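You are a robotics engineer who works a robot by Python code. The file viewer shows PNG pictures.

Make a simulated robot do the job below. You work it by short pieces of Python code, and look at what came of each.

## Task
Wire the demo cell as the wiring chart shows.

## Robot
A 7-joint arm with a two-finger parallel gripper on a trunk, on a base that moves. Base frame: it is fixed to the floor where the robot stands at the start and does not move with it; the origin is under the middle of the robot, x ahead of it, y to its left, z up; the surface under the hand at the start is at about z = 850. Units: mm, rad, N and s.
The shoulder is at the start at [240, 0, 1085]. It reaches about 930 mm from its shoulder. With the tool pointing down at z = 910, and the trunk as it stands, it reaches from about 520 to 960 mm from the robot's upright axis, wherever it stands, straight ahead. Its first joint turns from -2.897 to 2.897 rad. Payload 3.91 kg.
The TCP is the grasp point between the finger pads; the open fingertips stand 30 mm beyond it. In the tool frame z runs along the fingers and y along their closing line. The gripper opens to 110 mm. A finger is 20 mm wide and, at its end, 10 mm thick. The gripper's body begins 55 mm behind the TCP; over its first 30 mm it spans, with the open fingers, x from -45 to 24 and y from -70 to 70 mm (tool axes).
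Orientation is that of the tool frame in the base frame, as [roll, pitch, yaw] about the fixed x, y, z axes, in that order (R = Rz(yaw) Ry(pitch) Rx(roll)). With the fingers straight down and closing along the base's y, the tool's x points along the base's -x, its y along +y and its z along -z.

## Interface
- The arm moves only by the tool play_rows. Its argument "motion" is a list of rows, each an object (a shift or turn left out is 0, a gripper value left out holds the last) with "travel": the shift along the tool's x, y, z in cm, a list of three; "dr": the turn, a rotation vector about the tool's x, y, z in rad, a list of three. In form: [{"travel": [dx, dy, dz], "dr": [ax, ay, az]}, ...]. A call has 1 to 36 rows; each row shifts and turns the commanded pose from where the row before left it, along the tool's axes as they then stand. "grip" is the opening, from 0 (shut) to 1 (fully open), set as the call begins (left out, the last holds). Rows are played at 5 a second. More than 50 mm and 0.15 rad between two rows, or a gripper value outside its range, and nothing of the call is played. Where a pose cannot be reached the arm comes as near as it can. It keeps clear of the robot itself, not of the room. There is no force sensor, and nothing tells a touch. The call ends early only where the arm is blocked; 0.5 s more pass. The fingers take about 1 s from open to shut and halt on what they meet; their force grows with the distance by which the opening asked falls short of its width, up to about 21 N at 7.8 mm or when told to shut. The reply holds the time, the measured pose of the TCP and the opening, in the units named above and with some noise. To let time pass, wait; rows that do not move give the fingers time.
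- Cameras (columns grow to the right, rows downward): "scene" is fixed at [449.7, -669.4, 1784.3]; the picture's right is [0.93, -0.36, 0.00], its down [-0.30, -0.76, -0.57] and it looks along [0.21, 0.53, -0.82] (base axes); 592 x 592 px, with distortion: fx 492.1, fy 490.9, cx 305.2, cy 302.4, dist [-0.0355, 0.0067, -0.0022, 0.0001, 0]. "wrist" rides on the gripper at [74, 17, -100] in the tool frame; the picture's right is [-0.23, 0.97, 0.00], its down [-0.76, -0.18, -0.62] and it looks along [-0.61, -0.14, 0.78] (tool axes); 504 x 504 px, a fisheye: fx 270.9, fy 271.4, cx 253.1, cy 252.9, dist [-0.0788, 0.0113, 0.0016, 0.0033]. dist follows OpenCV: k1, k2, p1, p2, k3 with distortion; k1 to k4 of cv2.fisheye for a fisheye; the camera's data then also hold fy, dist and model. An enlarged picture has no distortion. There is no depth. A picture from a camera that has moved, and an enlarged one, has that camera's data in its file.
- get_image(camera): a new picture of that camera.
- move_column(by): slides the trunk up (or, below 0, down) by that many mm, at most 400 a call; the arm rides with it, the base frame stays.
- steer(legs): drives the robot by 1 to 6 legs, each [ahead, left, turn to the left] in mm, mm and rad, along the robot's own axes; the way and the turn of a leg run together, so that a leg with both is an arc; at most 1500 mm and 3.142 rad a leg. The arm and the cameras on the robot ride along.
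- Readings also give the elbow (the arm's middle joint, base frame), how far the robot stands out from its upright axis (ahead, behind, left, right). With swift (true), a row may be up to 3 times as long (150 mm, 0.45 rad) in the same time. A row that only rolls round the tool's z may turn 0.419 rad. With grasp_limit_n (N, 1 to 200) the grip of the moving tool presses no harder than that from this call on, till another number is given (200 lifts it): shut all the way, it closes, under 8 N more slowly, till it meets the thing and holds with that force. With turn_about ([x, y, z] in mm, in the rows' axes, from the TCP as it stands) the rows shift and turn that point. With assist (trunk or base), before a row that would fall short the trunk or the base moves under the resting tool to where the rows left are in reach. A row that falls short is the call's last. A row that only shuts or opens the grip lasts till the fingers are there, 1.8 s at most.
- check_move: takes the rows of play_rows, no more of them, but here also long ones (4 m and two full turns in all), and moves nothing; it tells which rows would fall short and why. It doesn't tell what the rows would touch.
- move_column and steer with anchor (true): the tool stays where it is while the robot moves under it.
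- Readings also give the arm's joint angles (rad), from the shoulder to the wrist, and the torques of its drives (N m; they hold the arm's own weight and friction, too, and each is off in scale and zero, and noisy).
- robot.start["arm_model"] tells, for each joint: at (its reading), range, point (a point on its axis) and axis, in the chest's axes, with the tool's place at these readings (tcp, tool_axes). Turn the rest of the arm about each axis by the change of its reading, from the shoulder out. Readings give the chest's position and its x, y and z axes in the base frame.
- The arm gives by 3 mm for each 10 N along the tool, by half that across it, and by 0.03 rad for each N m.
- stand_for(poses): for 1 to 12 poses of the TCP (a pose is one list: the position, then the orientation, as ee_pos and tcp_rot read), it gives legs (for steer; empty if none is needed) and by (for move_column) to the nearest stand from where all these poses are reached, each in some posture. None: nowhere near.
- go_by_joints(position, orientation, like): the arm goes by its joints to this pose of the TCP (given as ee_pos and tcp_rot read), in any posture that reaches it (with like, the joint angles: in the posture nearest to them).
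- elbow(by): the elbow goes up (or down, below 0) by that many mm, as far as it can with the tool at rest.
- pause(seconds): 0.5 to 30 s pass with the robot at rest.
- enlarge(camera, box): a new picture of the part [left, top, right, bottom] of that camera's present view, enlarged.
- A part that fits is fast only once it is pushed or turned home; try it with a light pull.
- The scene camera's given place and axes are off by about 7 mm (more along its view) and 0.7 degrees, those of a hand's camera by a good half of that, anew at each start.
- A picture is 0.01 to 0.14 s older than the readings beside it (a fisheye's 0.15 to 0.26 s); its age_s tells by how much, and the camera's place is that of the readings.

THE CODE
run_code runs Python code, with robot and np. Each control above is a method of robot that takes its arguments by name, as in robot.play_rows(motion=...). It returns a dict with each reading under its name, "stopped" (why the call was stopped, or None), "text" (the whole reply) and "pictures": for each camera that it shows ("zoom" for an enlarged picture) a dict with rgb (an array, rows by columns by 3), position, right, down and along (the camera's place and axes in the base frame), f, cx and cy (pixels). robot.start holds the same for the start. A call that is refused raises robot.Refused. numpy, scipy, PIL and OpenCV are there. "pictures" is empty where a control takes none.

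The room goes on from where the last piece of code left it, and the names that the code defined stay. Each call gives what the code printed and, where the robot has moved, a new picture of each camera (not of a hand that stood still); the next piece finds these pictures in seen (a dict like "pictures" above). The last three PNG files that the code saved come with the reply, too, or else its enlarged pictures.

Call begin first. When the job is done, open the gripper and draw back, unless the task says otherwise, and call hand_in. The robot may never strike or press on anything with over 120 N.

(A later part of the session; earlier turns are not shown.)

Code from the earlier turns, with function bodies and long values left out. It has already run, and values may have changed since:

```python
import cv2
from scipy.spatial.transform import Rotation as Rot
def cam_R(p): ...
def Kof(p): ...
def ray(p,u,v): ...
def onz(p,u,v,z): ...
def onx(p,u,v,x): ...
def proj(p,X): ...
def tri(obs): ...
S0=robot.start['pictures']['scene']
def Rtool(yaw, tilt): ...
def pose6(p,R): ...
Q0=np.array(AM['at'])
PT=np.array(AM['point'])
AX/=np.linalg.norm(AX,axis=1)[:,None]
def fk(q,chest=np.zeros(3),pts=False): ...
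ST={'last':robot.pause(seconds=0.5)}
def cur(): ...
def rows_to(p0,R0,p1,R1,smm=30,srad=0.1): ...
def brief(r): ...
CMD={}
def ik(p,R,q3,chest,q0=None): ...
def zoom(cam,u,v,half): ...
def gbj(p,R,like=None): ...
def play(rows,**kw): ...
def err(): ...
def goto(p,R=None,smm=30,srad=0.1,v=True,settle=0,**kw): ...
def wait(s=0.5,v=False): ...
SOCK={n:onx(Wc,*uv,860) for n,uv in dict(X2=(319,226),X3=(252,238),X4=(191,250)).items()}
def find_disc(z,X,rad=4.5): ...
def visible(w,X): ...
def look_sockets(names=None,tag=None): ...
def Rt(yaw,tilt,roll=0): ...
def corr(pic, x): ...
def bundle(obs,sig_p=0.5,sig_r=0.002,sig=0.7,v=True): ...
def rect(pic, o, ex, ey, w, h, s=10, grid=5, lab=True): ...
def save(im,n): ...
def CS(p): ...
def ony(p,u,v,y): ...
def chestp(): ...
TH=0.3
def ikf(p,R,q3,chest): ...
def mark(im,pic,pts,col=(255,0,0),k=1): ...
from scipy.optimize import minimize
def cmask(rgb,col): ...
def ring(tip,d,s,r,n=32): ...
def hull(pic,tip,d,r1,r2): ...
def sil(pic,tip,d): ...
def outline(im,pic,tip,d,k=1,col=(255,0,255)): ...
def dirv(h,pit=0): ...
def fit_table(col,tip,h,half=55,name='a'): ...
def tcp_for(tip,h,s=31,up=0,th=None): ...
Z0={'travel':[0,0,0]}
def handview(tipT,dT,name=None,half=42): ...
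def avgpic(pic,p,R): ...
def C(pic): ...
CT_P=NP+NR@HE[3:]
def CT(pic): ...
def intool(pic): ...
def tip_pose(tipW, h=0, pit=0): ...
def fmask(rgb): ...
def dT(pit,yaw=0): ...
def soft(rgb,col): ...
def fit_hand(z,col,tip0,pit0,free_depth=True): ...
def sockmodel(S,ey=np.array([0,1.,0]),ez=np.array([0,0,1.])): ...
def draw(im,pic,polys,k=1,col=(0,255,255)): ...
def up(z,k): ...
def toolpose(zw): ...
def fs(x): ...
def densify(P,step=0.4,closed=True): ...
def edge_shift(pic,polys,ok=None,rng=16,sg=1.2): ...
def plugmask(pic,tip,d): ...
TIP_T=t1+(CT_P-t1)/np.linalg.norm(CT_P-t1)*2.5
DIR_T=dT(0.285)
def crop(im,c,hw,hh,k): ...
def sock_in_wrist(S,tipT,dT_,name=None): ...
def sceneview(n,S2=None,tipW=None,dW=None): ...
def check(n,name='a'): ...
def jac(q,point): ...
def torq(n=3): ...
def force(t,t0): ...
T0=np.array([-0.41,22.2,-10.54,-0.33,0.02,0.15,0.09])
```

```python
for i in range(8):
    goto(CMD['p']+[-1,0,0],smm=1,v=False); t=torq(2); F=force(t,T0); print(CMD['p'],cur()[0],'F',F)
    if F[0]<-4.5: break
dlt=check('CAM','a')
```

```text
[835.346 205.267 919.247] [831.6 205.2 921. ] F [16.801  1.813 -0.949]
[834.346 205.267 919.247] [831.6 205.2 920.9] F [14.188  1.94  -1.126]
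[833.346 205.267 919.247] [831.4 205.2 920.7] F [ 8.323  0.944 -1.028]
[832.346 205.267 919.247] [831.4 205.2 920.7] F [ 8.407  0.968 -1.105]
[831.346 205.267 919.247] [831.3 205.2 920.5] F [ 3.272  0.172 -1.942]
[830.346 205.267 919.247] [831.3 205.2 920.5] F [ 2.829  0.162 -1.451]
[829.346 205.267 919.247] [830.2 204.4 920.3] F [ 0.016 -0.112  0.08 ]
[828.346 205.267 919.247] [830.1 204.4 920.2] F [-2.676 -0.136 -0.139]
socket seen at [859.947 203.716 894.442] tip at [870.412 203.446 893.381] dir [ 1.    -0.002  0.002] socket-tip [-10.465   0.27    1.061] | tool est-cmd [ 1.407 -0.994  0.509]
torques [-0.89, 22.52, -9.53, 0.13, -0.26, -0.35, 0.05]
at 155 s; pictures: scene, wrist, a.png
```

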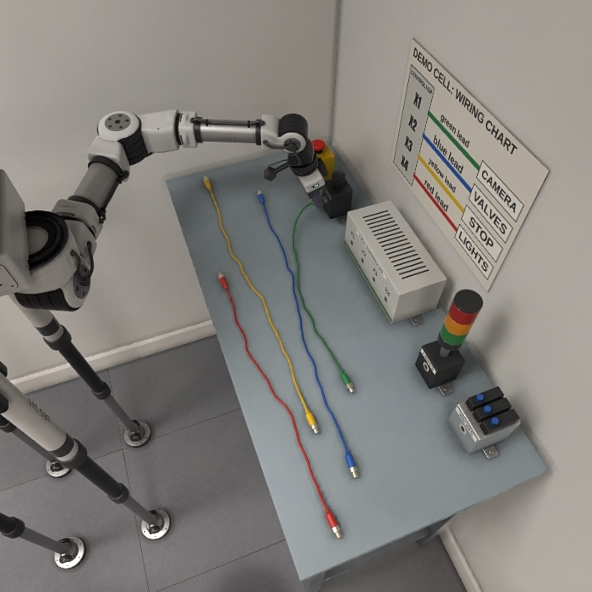

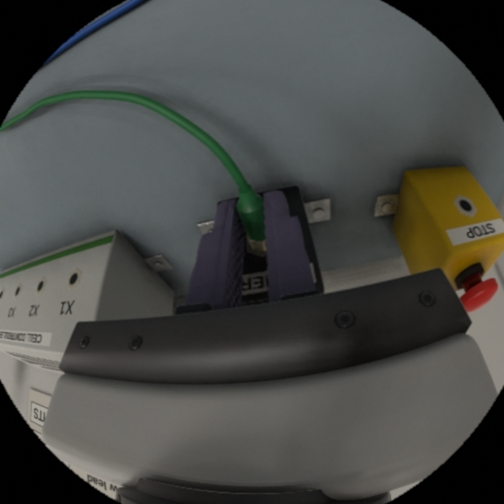

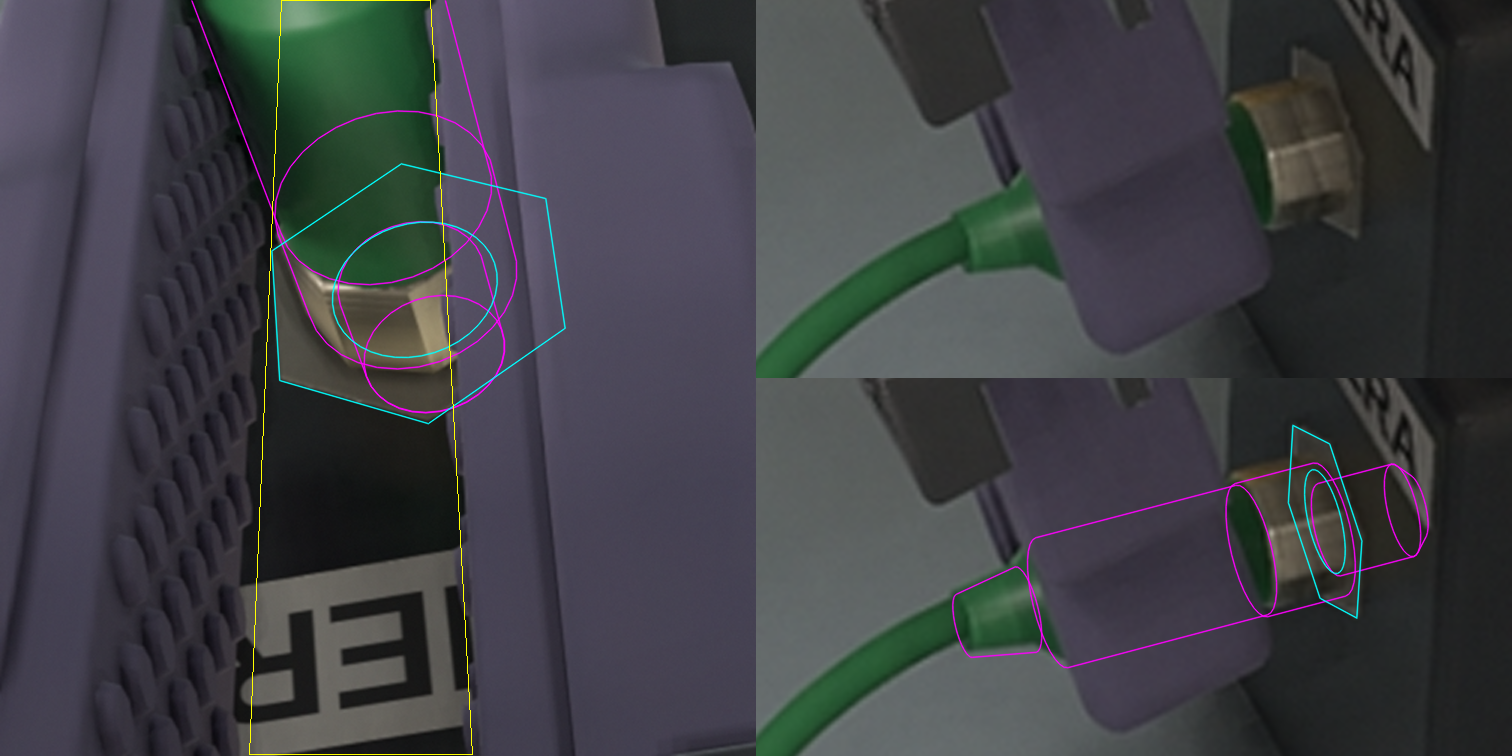

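```python
def step_until(dx,cond,n,v=True):
    for i in range(n):
        goto(CMD['p']+[dx,0,0],smm=1,v=False); F=force(torq(2),T0)
        if v: print('  cmd x %.1f'%CMD['p'][0],cur()[0],'F',F)
        if cond(F[0]): break
    return F
step_until(-1,lambda f:f<-5.5,3); a=sceneview('CAM')
goto(CMD['p']+[5,0,0],smm=1,v=False); step_until(1,lambda f:f>18,8); b=sceneview('CAM')
step_until(-1.5,lambda f:f<4,7)
play([Z0]*5,grip=0.27); wait(0.5,True)
goto(CMD['p']+[-12,0,35],smm=8); wait(0.5); c=sceneview('CAM')
save(np.hstack([x[190:570,250:756] for x in (a,b,c)]),'a')
goto(CMD['p']+[-40,0,30],smm=15,grip=0.4); wait(0.5)
z=zoom('wrist',*proj(C(robot.get_image(camera='wrist')['pictures']['wrist']),SOCK['CAM']-[20,0,0])[0],42); save(z['rgb'],'b')
```

```text
cmd x 827.3 [829.9 204.3 920.1] F [-6.455 -1.312  0.075]
  cmd x 833.3 [830.3 204.4 920.5] F [ 8.182  0.753 -1.743]
  cmd x 834.3 [830.5 204.5 920.6] F [11.2    1.954 -2.12 ]
  cmd x 835.3 [830.6 204.4 920.7] F [13.406  1.987 -1.744]
  cmd x 836.3 [830.6 204.4 920.8] F [15.748  1.661 -1.512]
  cmd x 837.3 [831.5 205.1 919.9] F [17.834  1.436 -0.925]
  cmd x 838.3 [831.8 205.1 919.8] F [21.898  2.931 -0.714]
  cmd x 836.8 [831.7 205.2 919.8] F [19.777  3.289 -0.898]
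  cmd x 835.3 [831.6 205.1 919.6] F [13.238  1.82  -1.319]
  cmd x 833.8 [831.6 205.2 919.6] F [10.64   2.079  0.413]
  cmd x 832.3 [831.4 205.1 919.4] F [ 7.722  0.93  -1.967]
  cmd x 830.8 [830.  206.3 919.4] F [ 2.63  -0.034 -1.981]
t=175.8 pos=[830.8, 204.4, 918.1] rot=[3.137, 0.282, 3.14] w=29.1 q=[-1.121, 1.67, 1.606, 1.511, -1.559, -1.283, -0.403] elbow=[426.5, 306.5, 1120.8] stopped=None err [-0.046 -0.867 -1.147] [ 0.004  0.003 -0.   ]
t=177.2 pos=[820.3, 206.5, 955.4] rot=[3.137, 0.282, 3.14] w=29.1 q=[-1.152, 1.712, 1.559, 1.546, -1.597, -1.328, -0.407] elbow=[415.8, 312.6, 1138.7] stopped=None err [1.454 1.233 1.153] [ 0.004  0.003 -0.   ]
t=179.0 pos=[779.8, 204.5, 983.6] rot=[3.137, 0.282, 3.14] w=44.1 q=[-1.255, 1.744, 1.494, 1.684, -1.625, -1.372, -0.447] elbow=[385.2, 325.2, 1154.0] stopped=None err [ 0.954 -0.767 -0.647] [ 0.004  0.003 -0.   ]
at 180 s; pictures: scene, wrist, a.png, b.png
```

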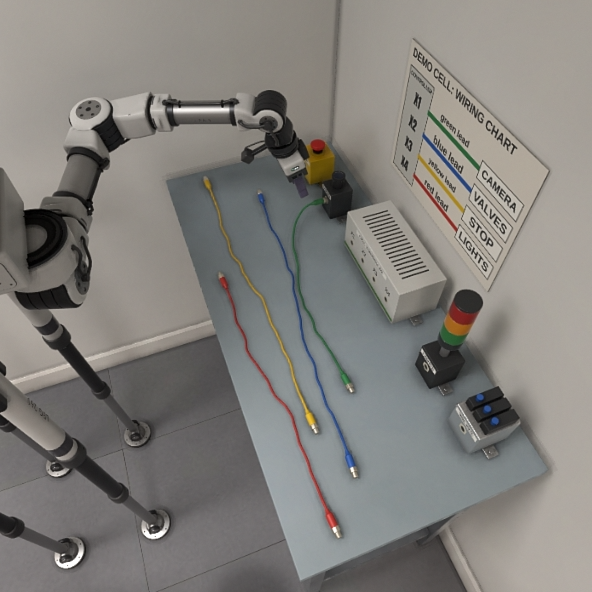

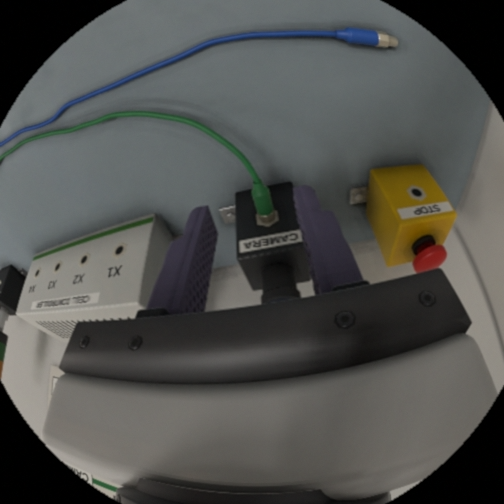

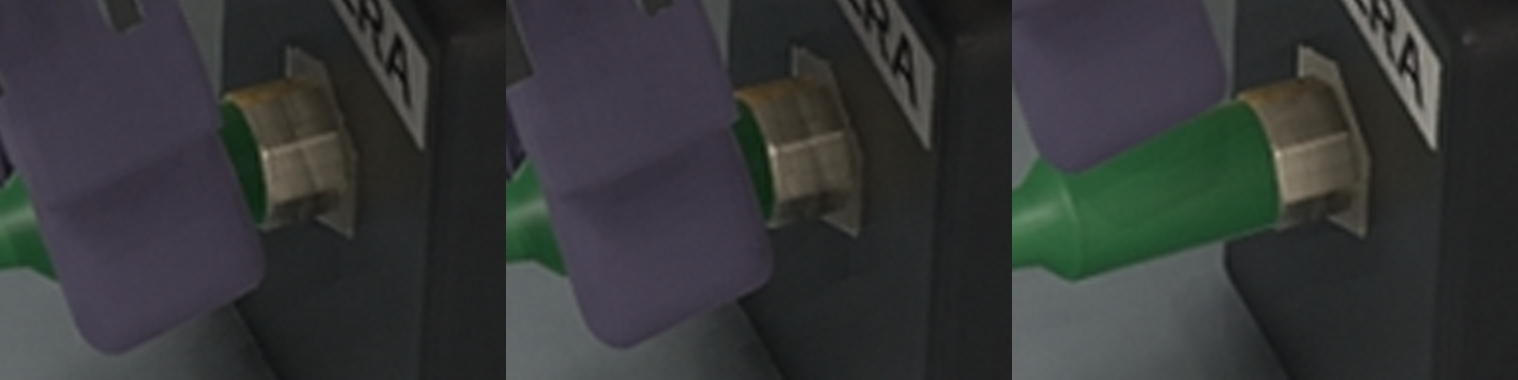

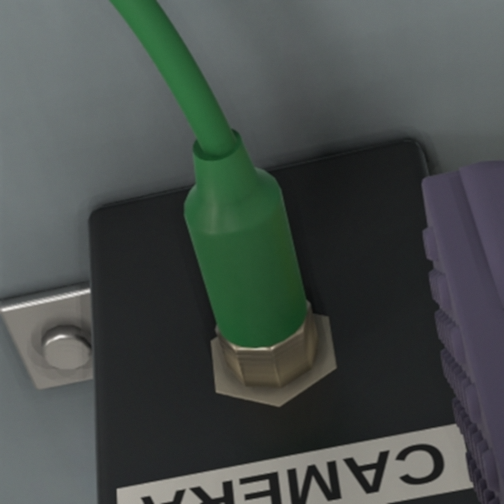

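```python
ZP=856.2; YOFF=-1.0
def tcp_for(tip,h,s=31,up=0,th=None):
    th=TH if th is None else th
    R=Rtool(h,th); zt=882.2+(10*np.sin(th)+30*np.cos(th))-(10*np.sin(.3)+30*np.cos(.3)); t=(zt-ZP)/np.cos(th)
    return tip-s*dirv(h)-R@np.array([0,YOFF,t])+[0,0,up],R
VIEWS=[]
def fit_table(col,tip,h,half=50,name='a'):
    wait(0.8); w=C(robot.get_image(camera='wrist')['pictures']['wrist']); tip=np.array([tip[0],tip[1],ZP])
    z=C(zoom('wrist',*proj(w,tip-28*dirv(h))[0],half)); M=np.clip((soft(z['rgb'],col)-0.3)/0.4,0,1)
    ppm=z['f']/((tip-z['position'])@z['along']); dt=cv2.distanceTransform((M>.5).astype(np.uint8),cv2.DIST_L2,5)
    vv,uu=np.nonzero(dt>0.8*dt.max()); c=onz(z,uu.mean(),vv.mean(),ZP)
    def cost(x):
        d=dirv(x[2]/30); S=sil(z,np.array([x[0],x[1],ZP])+31*d,d); return (S*(1-2*M)).sum()/ppm**2
    hs=[h+dh for dh in np.linspace(-.6,.6,13)]; h0=min(hs,key=lambda a:cost([c[0],c[1],a*30]))
    x0=np.array([c[0],c[1],h0*30]); s=minimize(cost,x0,method='Nelder-Mead',options=dict(initial_simplex=np.vstack([x0,x0+np.eye(3)*1.5]),xatol=.02,fatol=.05))
    h=s.x[2]/30; tip=np.array([s.x[0],s.x[1],ZP])+31*dirv(h); print('tip',tip,'heading %.3f'%h,'score %.0f'%s.fun)
    VIEWS.append((z,tip,h))
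    save(outline(up(z,1.5),z,tip,dirv(h),1.5),name); return tip,h
def scene_plug(tipuv,backuv):
    s=CS(S0); a=onz(s,*tipuv,ZP); b=onz(s,*backuv,ZP); h=np.arctan2(*(a-b)[[1,0]]); print('rough tip',a,'h',h); return a,h
tip,h=scene_plug((352,393),(342,374))
goto([720,0,1000],Rtool(0,TH),grip=0.33)
goto([690,-280,960],Rtool(0,TH)); tip,h=fit_table('g',tip,h,name='b')
p,R=tcp_for(tip,h,up=45); goto(p,R); tip,h=fit_table('g',tip,h)
print(tri([(z,*proj(z,t-31*dirv(hh))[0]) for z,t,hh in VIEWS[-2:]]))
```

```text
rough tip [ 708.15  -299.393  856.2  ] h -1.5360553996854855
t=181.8 pos=[720.2, -0.5, 999.5] rot=[3.136, 0.297, 3.14] w=36.2 q=[-1.063, 1.854, 1.452, 2.054, -1.62, -1.388, -1.03] elbow=[434.6, 285.9, 1196.9] stopped=None err [ 0.2 -0.5 -0.5] [0.005 0.003 0.   ]
t=184.4 pos=[691.2, -280.7, 960.1] rot=[3.14, 0.303, -3.141] w=36.2 q=[-0.321, 1.869, 1.614, 1.866, -1.543, -1.44, -1.56] elbow=[577.7, 77.4, 1193.0] stopped=None err [ 1.2 -0.7  0.1] [ 0.002 -0.003  0.001]
tip [ 710.059 -298.573  856.2  ] heading -1.531 score -435
t=188.8 pos=[710.7, -261.3, 927.0] rot=[3.137, 0.299, 1.605] w=36.2 q=[-0.485, 1.642, 1.527, 1.773, -1.721, -1.309, 0.253] elbow=[574.4, 135.4, 1110.1] stopped=None err [ 1.21  -1.778 -0.2  ] [ 0.001 -0.004 -0.005]
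tip [ 710.136 -299.266  856.2  ] heading -1.525 score -546
(array([ 708.659, -267.728,  856.72 ]), [0.20457733705584671, 0.20457733705565748])
at 190 s; pictures: scene, wrist, b.png, a.png
```

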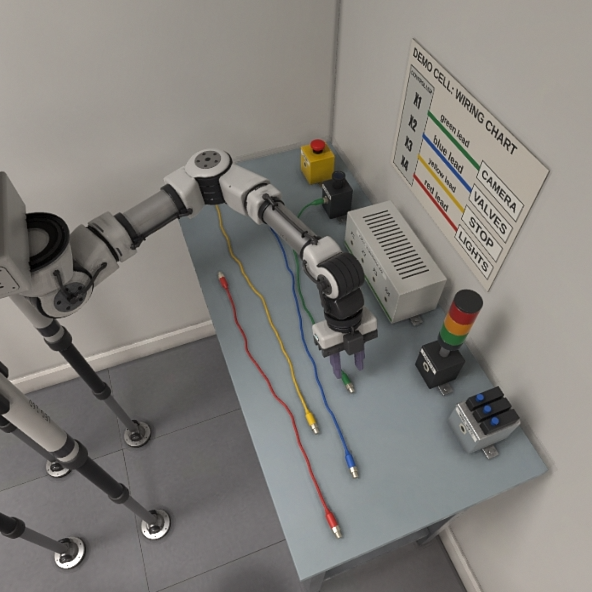

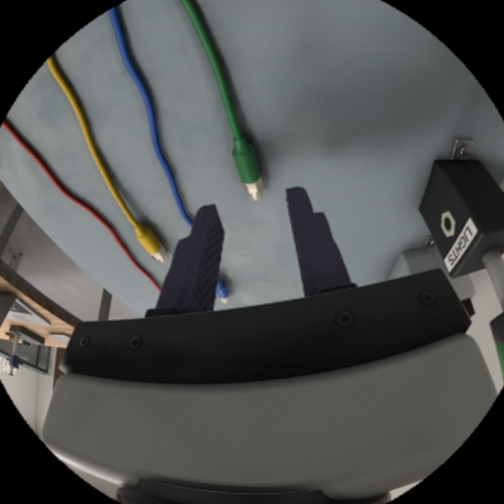

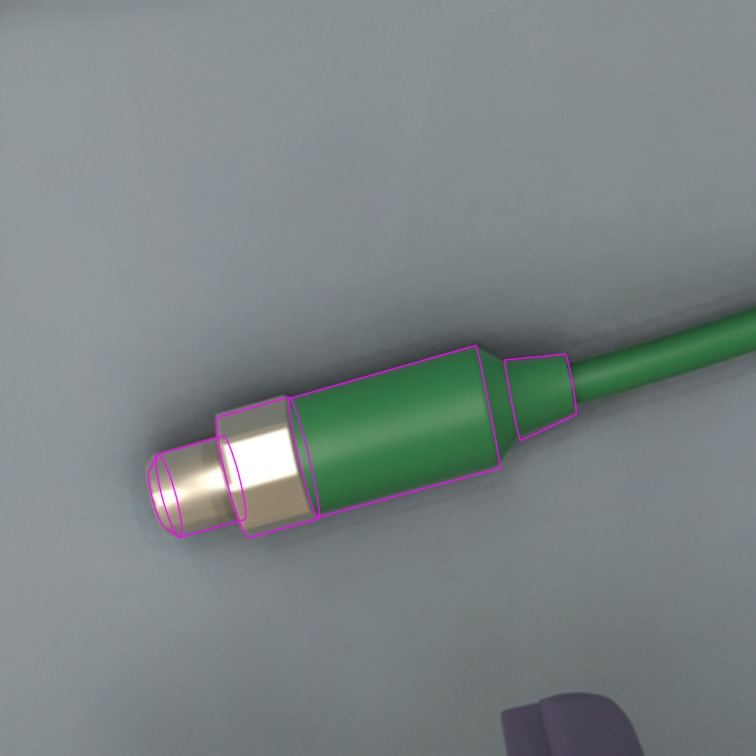

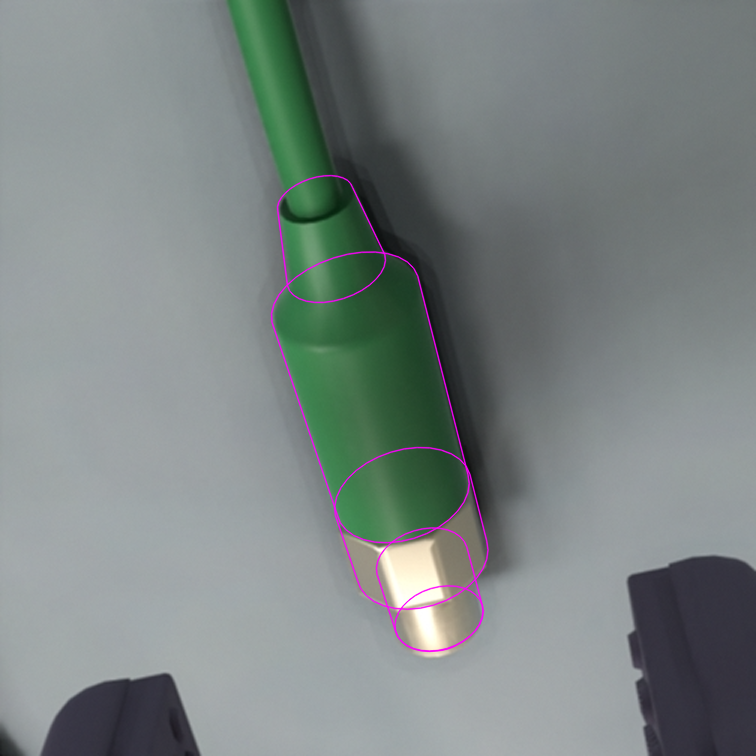

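```python
ZP=856.5
def descend(col,tip,h):
    p,R=tcp_for(tip,h,up=15); goto(p,R,smm=10,srad=0.05,v=False); tip,h=fit_table(col,tip,h)
    p,R=tcp_for(tip,h); goto(p+[0,0,0.7],R,smm=4,srad=0.05)
    for it in range(3):
        tip,h=fit_table(col,tip,h); pt,Rt_=toolpose(VIEWS[-1][0]); pw,Rw=tcp_for(tip,h); d=pw-pt
        tT=Rt_.T@(tip-pt); dd=Rt_.T@dirv(h); print(' off',d,'s31 in tool',tT-31*dd,dd,'tq',ST['last']['joint torques'])
        if np.linalg.norm(d[:2])<1.3 and abs(d[2])<0.7: break
        if it<2: goto(CMD['p']+np.clip(d,[-4,-4,-1.5],[4,4,1.5])*0.85,smm=2,v=False)
    return tip,h,tT,dd
def close_lift(col,tT,lift=38):
    global TIP_T,DIR_T,TFIT
    play([Z0]*6,grip=0.0); wait(0.5,True)
    goto(CMD['p']+[0,0,lift],smm=8); wait(0.8)
    tT=tT.copy(); tT[1]=YOFF; return refit(col,tT)
def refit(col,tT,bias=2.5):
    global TIP_T,DIR_T
    zt=CT(zoom('wrist',250,222,42)); t1,d1=fit_hand(zt,col,tT,0.29)
    u=(CT_P-t1)/np.linalg.norm(CT_P-t1); print('table/prior tip',tT,'its offset along the ray from the size fit %.2f'%((tT-t1)@u),'across',(tT-t1)-((tT-t1)@u)*u)
    TIP_T=t1+u*bias; DIR_T=d1; save(outline(up(zt,1.5),zt,t1,d1,1.5),'b'); print('TIP_T',TIP_T,DIR_T)
tip,h,tT,dd=descend('g',tip,h)
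close_lift('g',tT)
```

```text
tip [ 710.552 -298.214  856.5  ] heading -1.526 score -466
t=192.5 pos=[709.5, -259.2, 882.6] rot=[3.137, 0.299, 1.607] w=36.2 q=[-0.487, 1.592, 1.593, 1.782, -1.656, -1.253, 0.251] elbow=[575.4, 135.2, 1088.3] stopped=None err [-0.318  0.058 -0.3  ] [ 0.001 -0.004 -0.007]
tip [ 709.014 -296.954  856.5  ] heading -1.529 score -428
 off [-0.562  1.907 -0.744] s31 in tool [ 2.005 -1.546 27.043] [-0.956  0.004  0.294] tq [-0.37, 20.15, -10.59, 0.47, -0.27, 0.17, 0.06]
tip [ 709.341 -296.576  856.5  ] heading -1.527 score -416
 off [-0.312  0.373  0.76 ] s31 in tool [ 0.101 -1.351 26.058] [-0.956  0.007  0.294] tq [-0.47, 20.06, -10.62, 0.53, -0.26, 0.17, 0.06]
tip [ 709.999 -297.34   856.5  ] heading -1.526 score -420
 off [-0.335 -0.345 -0.748] s31 in tool [-0.125 -1.392 27.711] [-0.956  0.007  0.295] tq [-0.45, 19.91, -10.32, 0.29, -0.34, 0.19, 0.01]
t=198.3 pos=[709.9, -256.9, 882.6] rot=[3.137, 0.299, 1.607] w=12.3 q=[-0.492, 1.592, 1.593, 1.785, -1.656, -1.255, 0.253] elbow=[574.2, 137.1, 1087.3] stopped=None err [ 0.824  0.42  -0.314] [ 0.001 -0.004 -0.007]
t=199.7 pos=[709.2, -257.7, 921.1] rot=[3.137, 0.299, 1.607] w=12.3 q=[-0.494, 1.649, 1.534, 1.78, -1.728, -1.3, 0.253] elbow=[573.9, 138.0, 1106.6] stopped=None err [ 0.124 -0.38   0.186] [ 0.001 -0.004 -0.007]
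in hand: s31 [-2.944 -1.035 32.072] pitch 0.274 tip [-32.787  -1.035  40.464] -352.8
table/prior tip [-29.747  -1.     36.849] its offset along the ray from the size fit 4.70 across [ 0.226 -0.423  0.118]
TIP_T [-31.289  -0.791  38.477] [-0.963  0.     0.271]
at 200 s; pictures: scene, wrist, a.png, b.png
```

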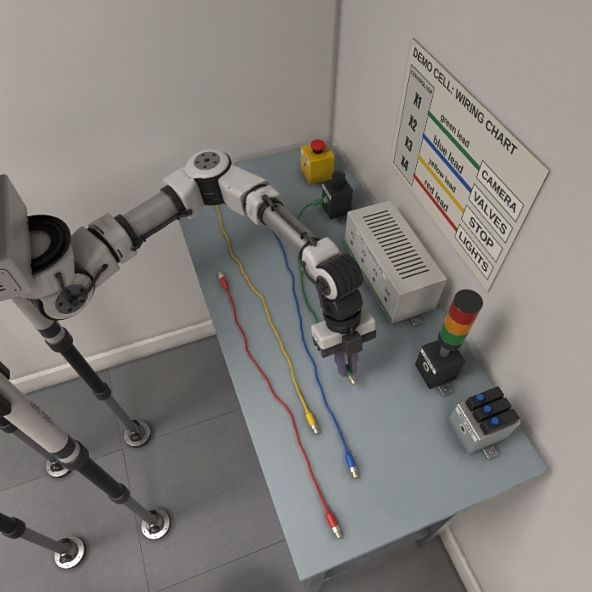

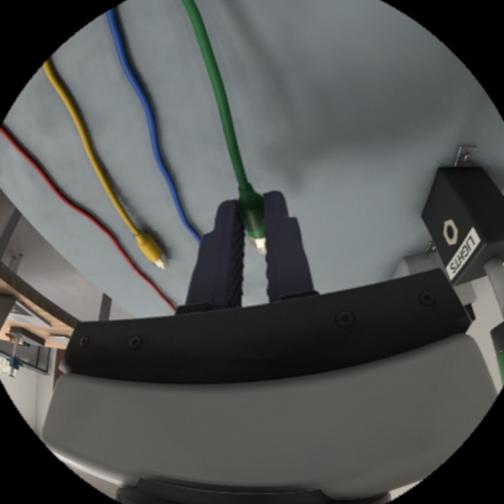

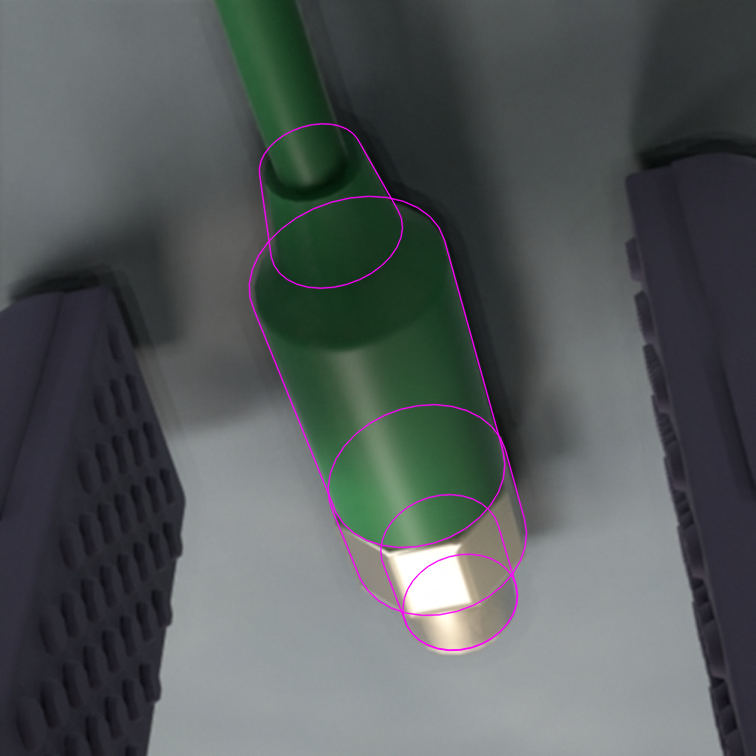

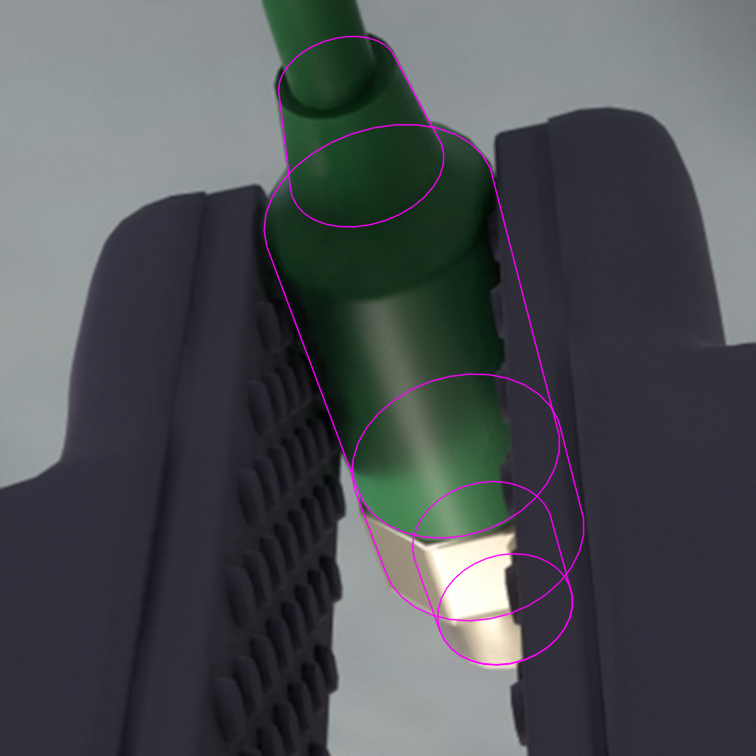

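```python
TIP_T=TIP_T+(CT_P-TIP_T)/np.linalg.norm(CT_P-TIP_T)*1.0
p,R=tip_pose([805,-240,905]); goto(p,R,smm=10,srad=0.08)
p,R=tip_pose([820,-100,905]); goto(p,R,smm=15)
p,R=tip_pose([820,44,900]); goto(p,R,smm=15)
wait(1)
```

```text
t=204.8 pos=[766.5, -239.7, 933.5] rot=[3.139, 0.27, 3.134] w=12.3 q=[-0.374, 1.815, 1.66, 1.684, -1.541, -1.389, -1.319] elbow=[578.0, 95.0, 1163.1] stopped=None err [ 1.245 -0.394  0.533] [ 0.003  0.004 -0.007]
t=207.2 pos=[780.3, -99.8, 931.7] rot=[3.14, 0.272, 3.133] w=12.3 q=[-0.71, 1.806, 1.632, 1.819, -1.541, -1.335, -1.124] elbow=[527.4, 202.5, 1162.6] stopped=None err [ 0.045 -0.494 -1.267] [ 0.002  0.002 -0.008]
t=209.7 pos=[781.7, 44.1, 928.8] rot=[3.138, 0.272, 3.133] w=12.3 q=[-1.018, 1.782, 1.616, 1.845, -1.56, -1.288, -0.843] elbow=[453.6, 278.2, 1156.7] stopped=None err [ 1.445 -0.594  0.833] [ 0.003  0.002 -0.008]
at 211 s; pictures: scene, wrist
```

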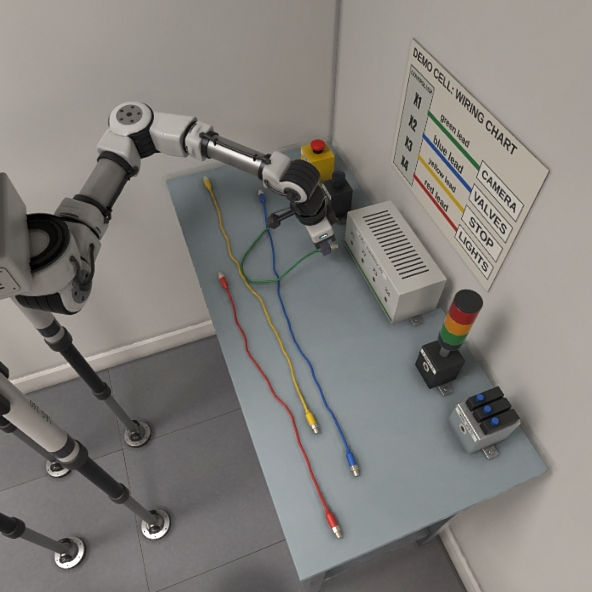

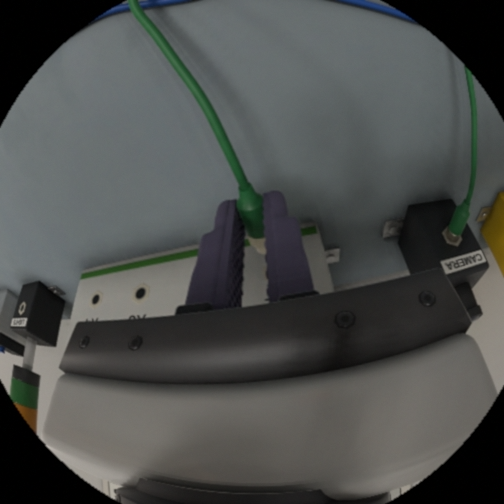

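```python
refit('g',TIP_T,bias=3.0)
p,R=tip_pose(SOCK['X1']+[-10,0,0]); goto(p,R,smm=6); wait(1,True); dlt=check('X1','a')
```

```text
in hand: s31 [-3.271 -1.186 32.728] pitch 0.249 tip [-33.313  -1.186  40.377] -432.7
table/prior tip [-30.69   -0.694  37.683] its offset along the ray from the size fit 3.76 across [0.361 0.123 0.289]
TIP_T [-31.509  -0.891  37.998] [-0.969  0.     0.247]
t=212.4 pos=[811.3, 44.8, 921.6] rot=[3.141, 0.246, 3.133] w=12.3 q=[-0.944, 1.766, 1.637, 1.714, -1.583, -1.3, -0.778] elbow=[473.7, 267.9, 1149.6] stopped=None err [ 1.324 -0.545 -1.731] [ 0.001  0.003 -0.008]
t=213.4 pos=[811.3, 44.9, 921.6] rot=[3.141, 0.246, 3.133] w=12.3 q=[-0.944, 1.766, 1.635, 1.714, -1.583, -1.3, -0.778] elbow=[473.7, 267.9, 1149.6] stopped=None err [ 1.324 -0.445 -1.731] [ 0.001  0.003 -0.008]
socket seen at [859.887  44.818 892.492] tip at [850.587  43.867 893.492] dir [ 1.    -0.008 -0.003] socket-tip [ 9.3    0.951 -1.   ] | tool est-cmd [ 0.785 -0.298 -0.685]
torques [-0.31, 20.64, -10.39, -0.69, 0.13, 0.09, 0.05]
at 213 s; pictures: scene, wrist, b.png, a.png
```

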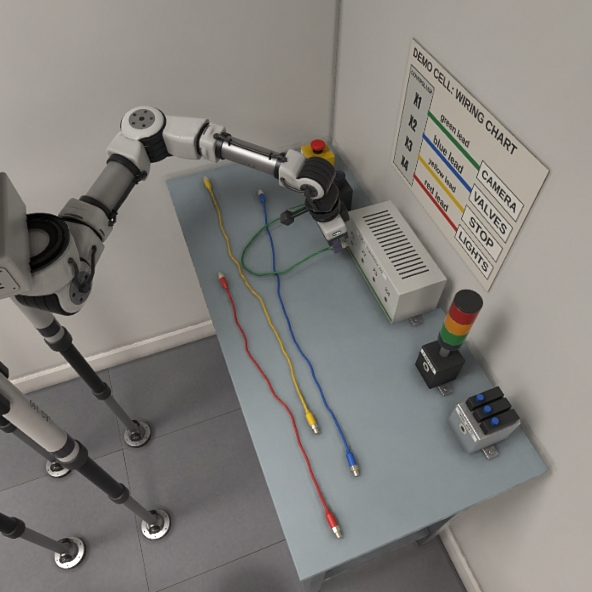

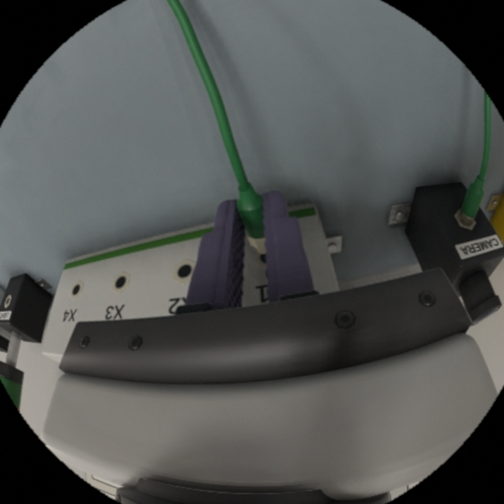

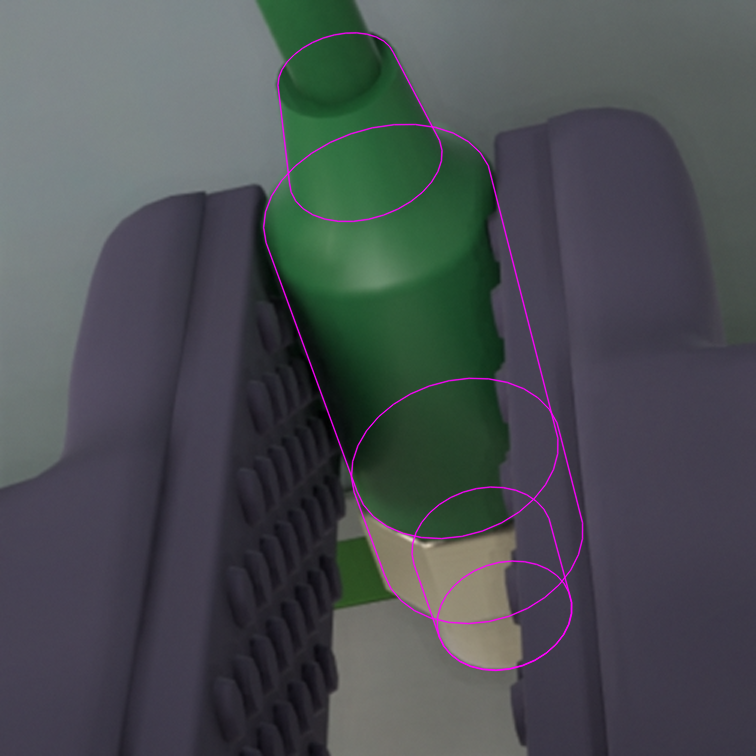

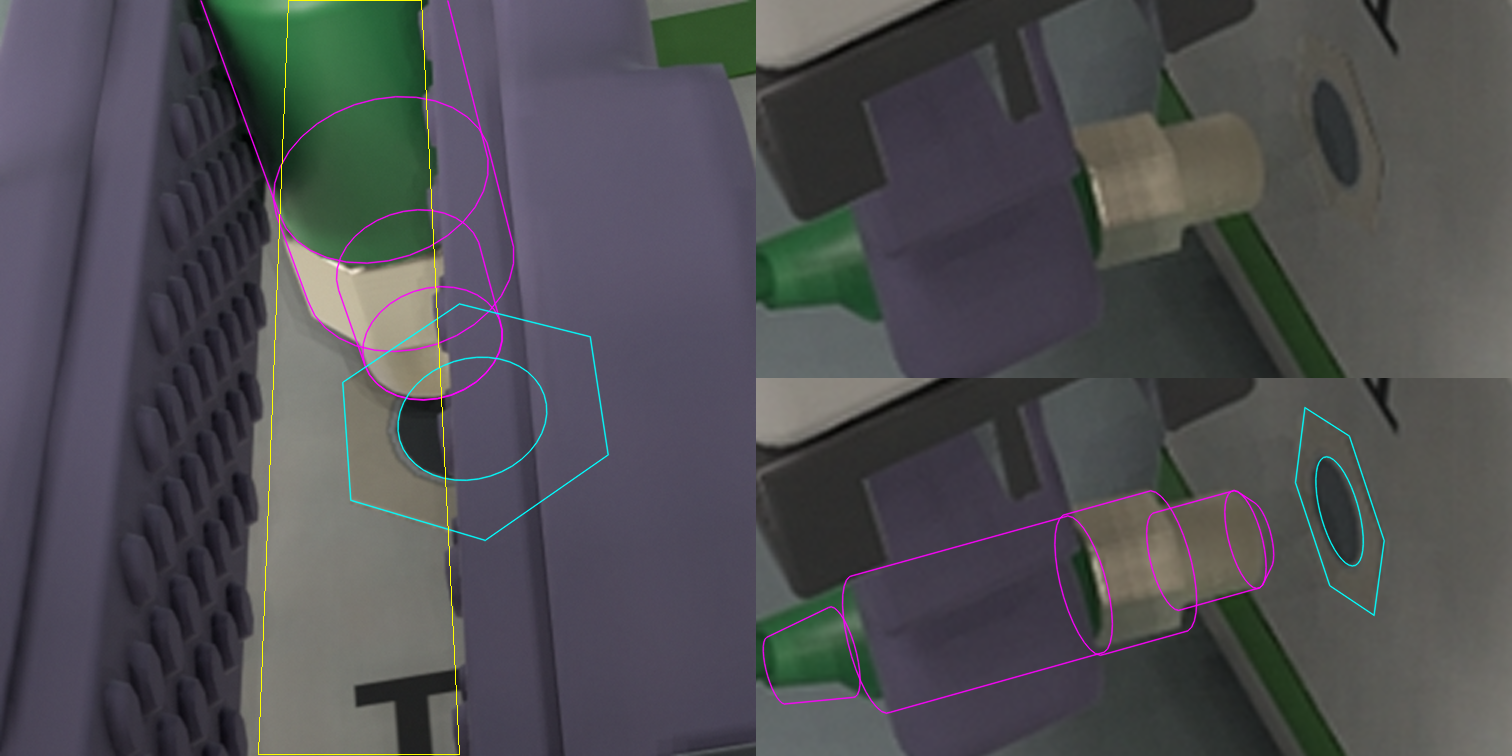

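```python
def cmdtip(): return CMD['p']+CMD['R']@TIP_T
def along(k):
    global TIP_T
    TIP_T=TIP_T+(CT_P-TIP_T)/np.linalg.norm(CT_P-TIP_T)*k
along(1.0); DIR_T=dT(0.285)
p,R=tip_pose(cmdtip()+[5,0.9,-1.5],h=0.004); goto(p,R,smm=2,srad=0.015); wait(1,True); dlt=check('X1','a')
```

```text
t=214.4 pos=[816.6, 44.6, 921.2] rot=[3.136, 0.282, 3.139] w=12.3 q=[-0.948, 1.761, 1.642, 1.726, -1.543, -1.274, -0.803] elbow=[477.2, 262.9, 1145.8] stopped=None err [ 2.616 -1.484  0.784] [ 0.005  0.003 -0.005]
t=215.4 pos=[816.6, 44.9, 921.4] rot=[3.141, 0.283, -3.14] w=12.3 q=[-0.949, 1.761, 1.641, 1.728, -1.543, -1.272, -0.805] elbow=[477.2, 262.9, 1145.8] stopped=None err [ 2.616 -1.184  0.984] [ 0.001  0.002 -0.002]
socket seen at [859.887  44.438 893.891] tip at [855.796  43.84  894.261] dir [ 1.     0.    -0.001] socket-tip [ 4.091  0.597 -0.37 ] | tool est-cmd [ 1.722 -1.488  0.906]
torques [-0.18, 20.85, -10.31, -0.52, 0.19, 0.09, 0.08]
at 215 s; pictures: scene, wrist, a.png
```

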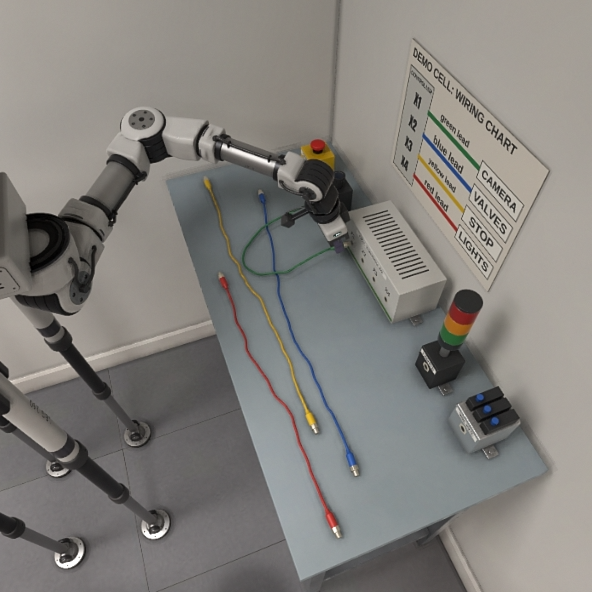

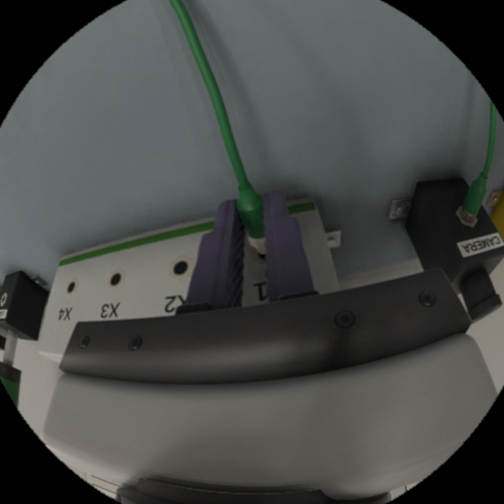

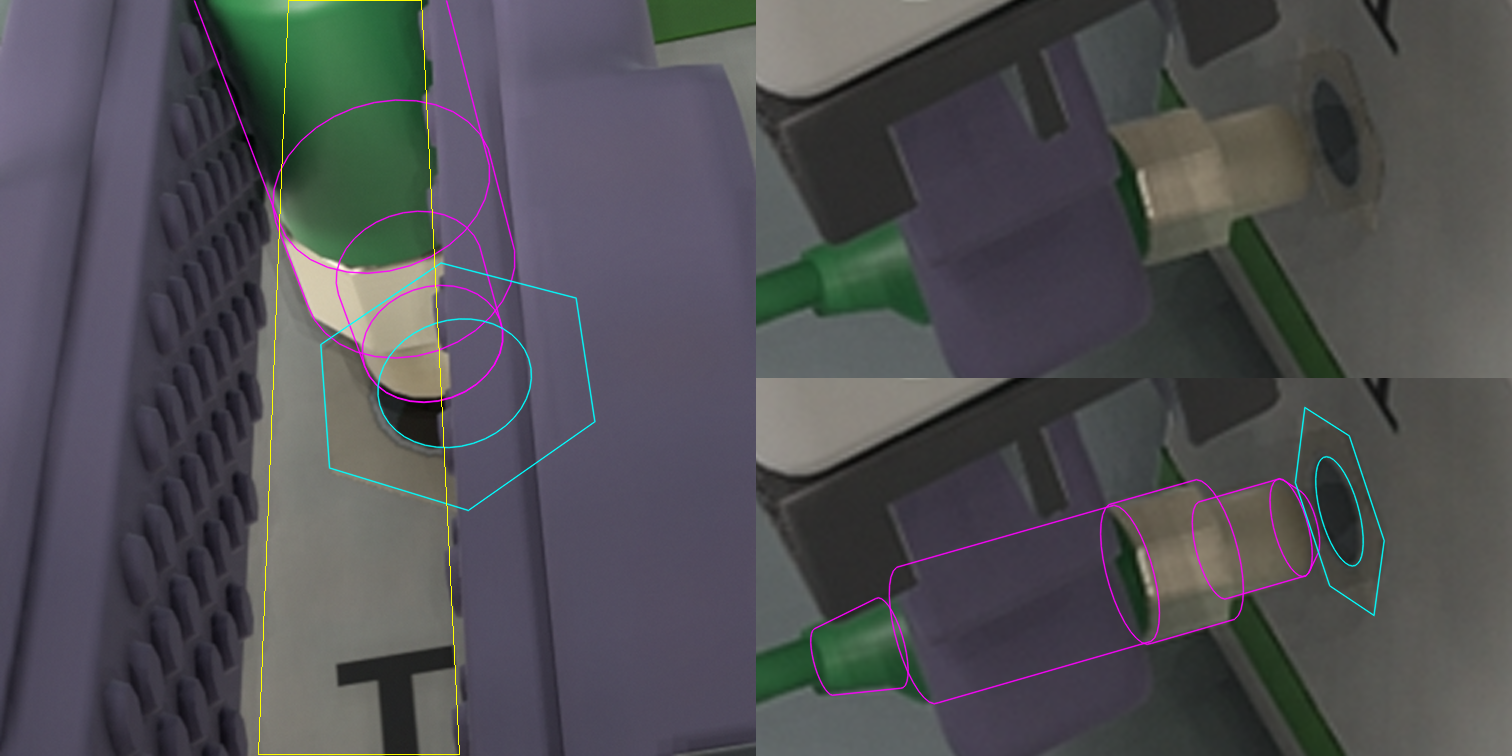

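```python
def depth(n):
    p,R=cur(); return (p+R@TIP_T)[0]-SOCK[n][0]
def push(n,dy=0,dz=0,fmax=19,nmax=18):
    global T0
    goto(CMD['p']+[0.5,dy,dz],smm=2,v=False); T0=torq(4)
    for i in range(nmax):
        goto(CMD['p']+[1.5,0,0],smm=1,v=False); F=force(torq(2),T0); d=depth(n)
        print('  cmd depth %.1f seen %.1f'%(cmdtip()[0]-SOCK[n][0],d),'F',F)
        if F[0]>fmax or (F[0]>13 and d<2.5): break
    return F,d
F,d=push('X1',0.6,-0.2); dlt=check('X1','a')
```

```text
cmd depth -3.8 seen -3.4 F [ 0.039 -0.06  -0.319]
  cmd depth -2.3 seen -1.8 F [-0.103  0.157  0.108]
  cmd depth -0.8 seen 1.1 F [-0.107  0.016 -0.177]
  cmd depth 0.7 seen 1.9 F [ 1.032  0.742 -1.581]
  cmd depth 2.2 seen 2.3 F [ 2.167  1.76  -0.103]
  cmd depth 3.7 seen 2.5 F [ 3.839  1.879 -0.046]
  cmd depth 5.2 seen 4.3 F [ 5.358  1.216 -2.002]
  cmd depth 6.7 seen 6.7 F [ 7.466  2.221 -0.307]
  cmd depth 8.2 seen 7.2 F [ 9.188  2.369 -1.561]
  cmd depth 9.7 seen 6.1 F [11.556  2.625 -0.022]
  cmd depth 11.2 seen 7.5 F [14.127  3.991 -1.785]
  cmd depth 12.7 seen 9.2 F [10.653  2.795 -1.503]
  cmd depth 14.2 seen 10.8 F [11.04   2.958 -1.731]
  cmd depth 15.7 seen 10.9 F [12.361  1.893  0.479]
  cmd depth 17.2 seen 10.9 F [19.058  2.494  0.559]
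socket seen at [859.887  45.793 894.612] tip at [871.423  44.891 893.429] dir [ 1.    -0.001 -0.02 ] socket-tip [-11.536   0.902   1.183] | tool est-cmd [-5.134 -1.004  1.026]
torques [-0.47, 23.77, -12.76, -4.06, 4.07, 2.59, 0.03]
at 242 s; pictures: scene, wrist, a.png
```

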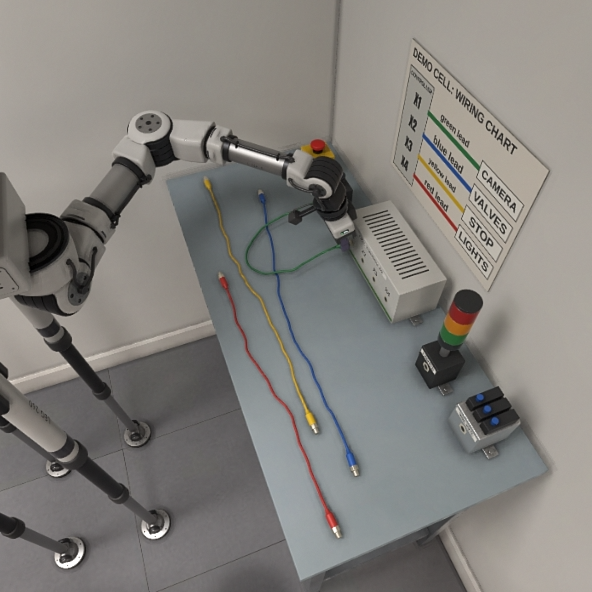

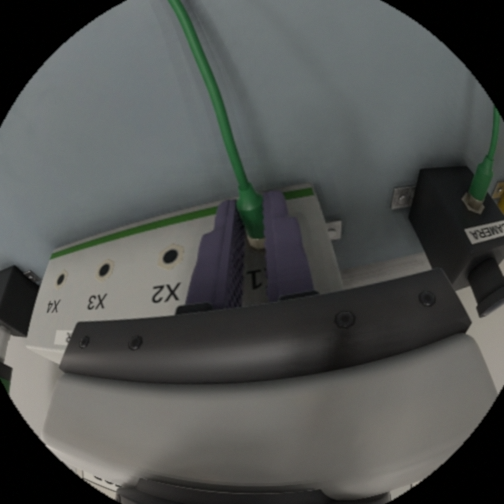

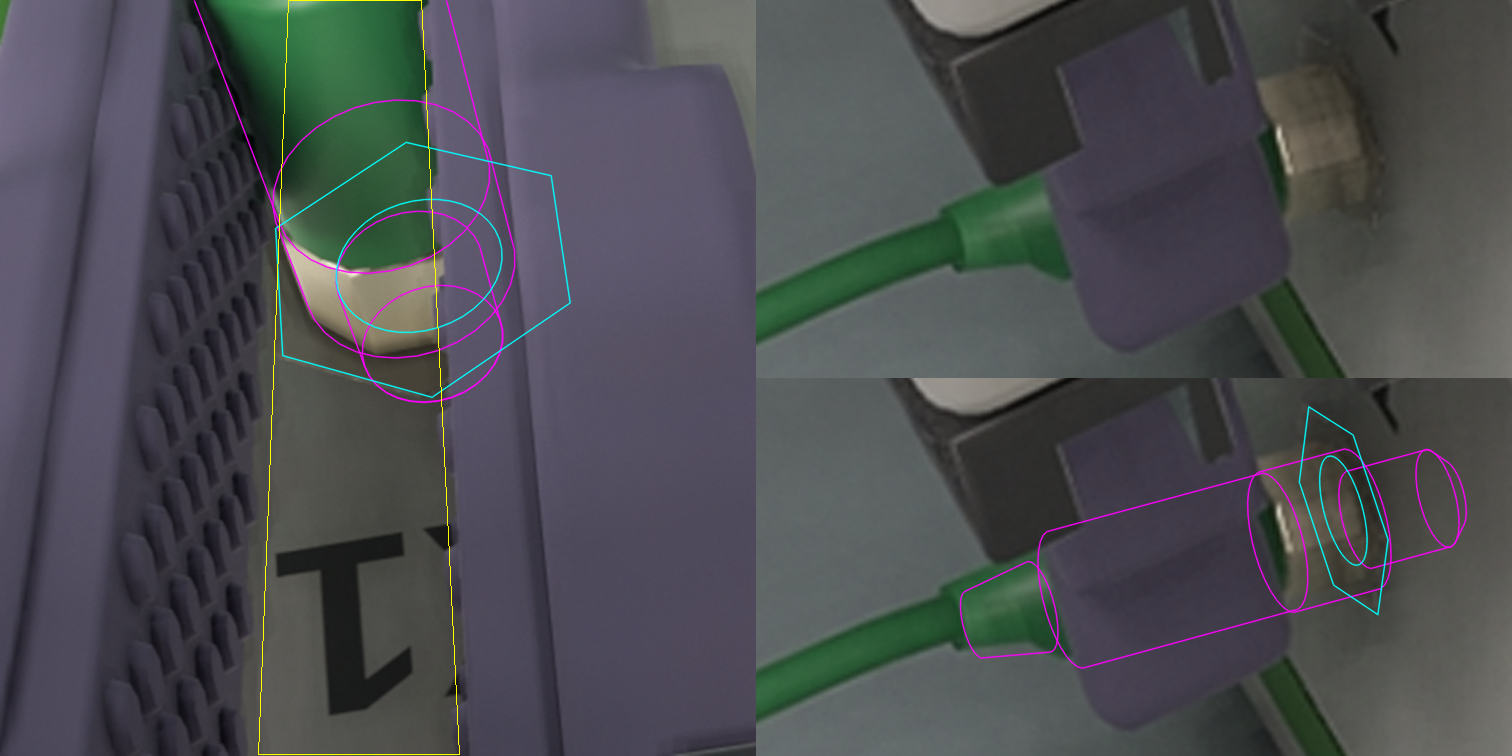

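```python
def finish(n,open_=0.27):
    goto(CMD['p']+[-4,0,0],smm=1,v=False)
    step_until(-1.2,lambda f:f<-4.5,8,v=False); print('pull: F',force(torq(2),T0),'depth %.1f'%depth(n)); za=zoom('wrist',258,240,42)['rgb']
    goto(CMD['p']+[5,0,0],smm=1,v=False); F=step_until(1,lambda f:f>17,8,v=False); print('press: F',F,'depth %.1f'%depth(n)); zb=zoom('wrist',258,240,42)['rgb']
    step_until(-1.5,lambda f:f<4,7,v=False)
    play([Z0]*5,grip=open_); wait(0.5)
    goto(CMD['p']+[-12,0,35],smm=8,v=False); goto(CMD['p']+[-30,0,15],smm=15,grip=0.4); wait(0.8)
    zc=zoom('wrist',*proj(C(robot.get_image(camera='wrist')['pictures']['wrist']),SOCK[n]-[20,0,0])[0],42)['rgb']
    save(np.hstack([za,zb,zc]),'a'); save(sceneview(n),'b')
finish('X1')
```

```text
pull: F [-9.704  2.024 -0.401] depth 10.3
press: F [19.179  2.299 -0.981] depth 10.3
t=271.2 pos=[791.6, 46.5, 971.7] rot=[-3.14, 0.286, 3.14] w=43.5 q=[-1.012, 1.826, 1.546, 1.801, -1.618, -1.335, -0.813] elbow=[454.6, 277.4, 1172.3] stopped=None err [ 2.616 -0.184  1.484] [-0.002 -0.001 -0.006]
at 272 s; pictures: scene, wrist, a.png, b.png
```

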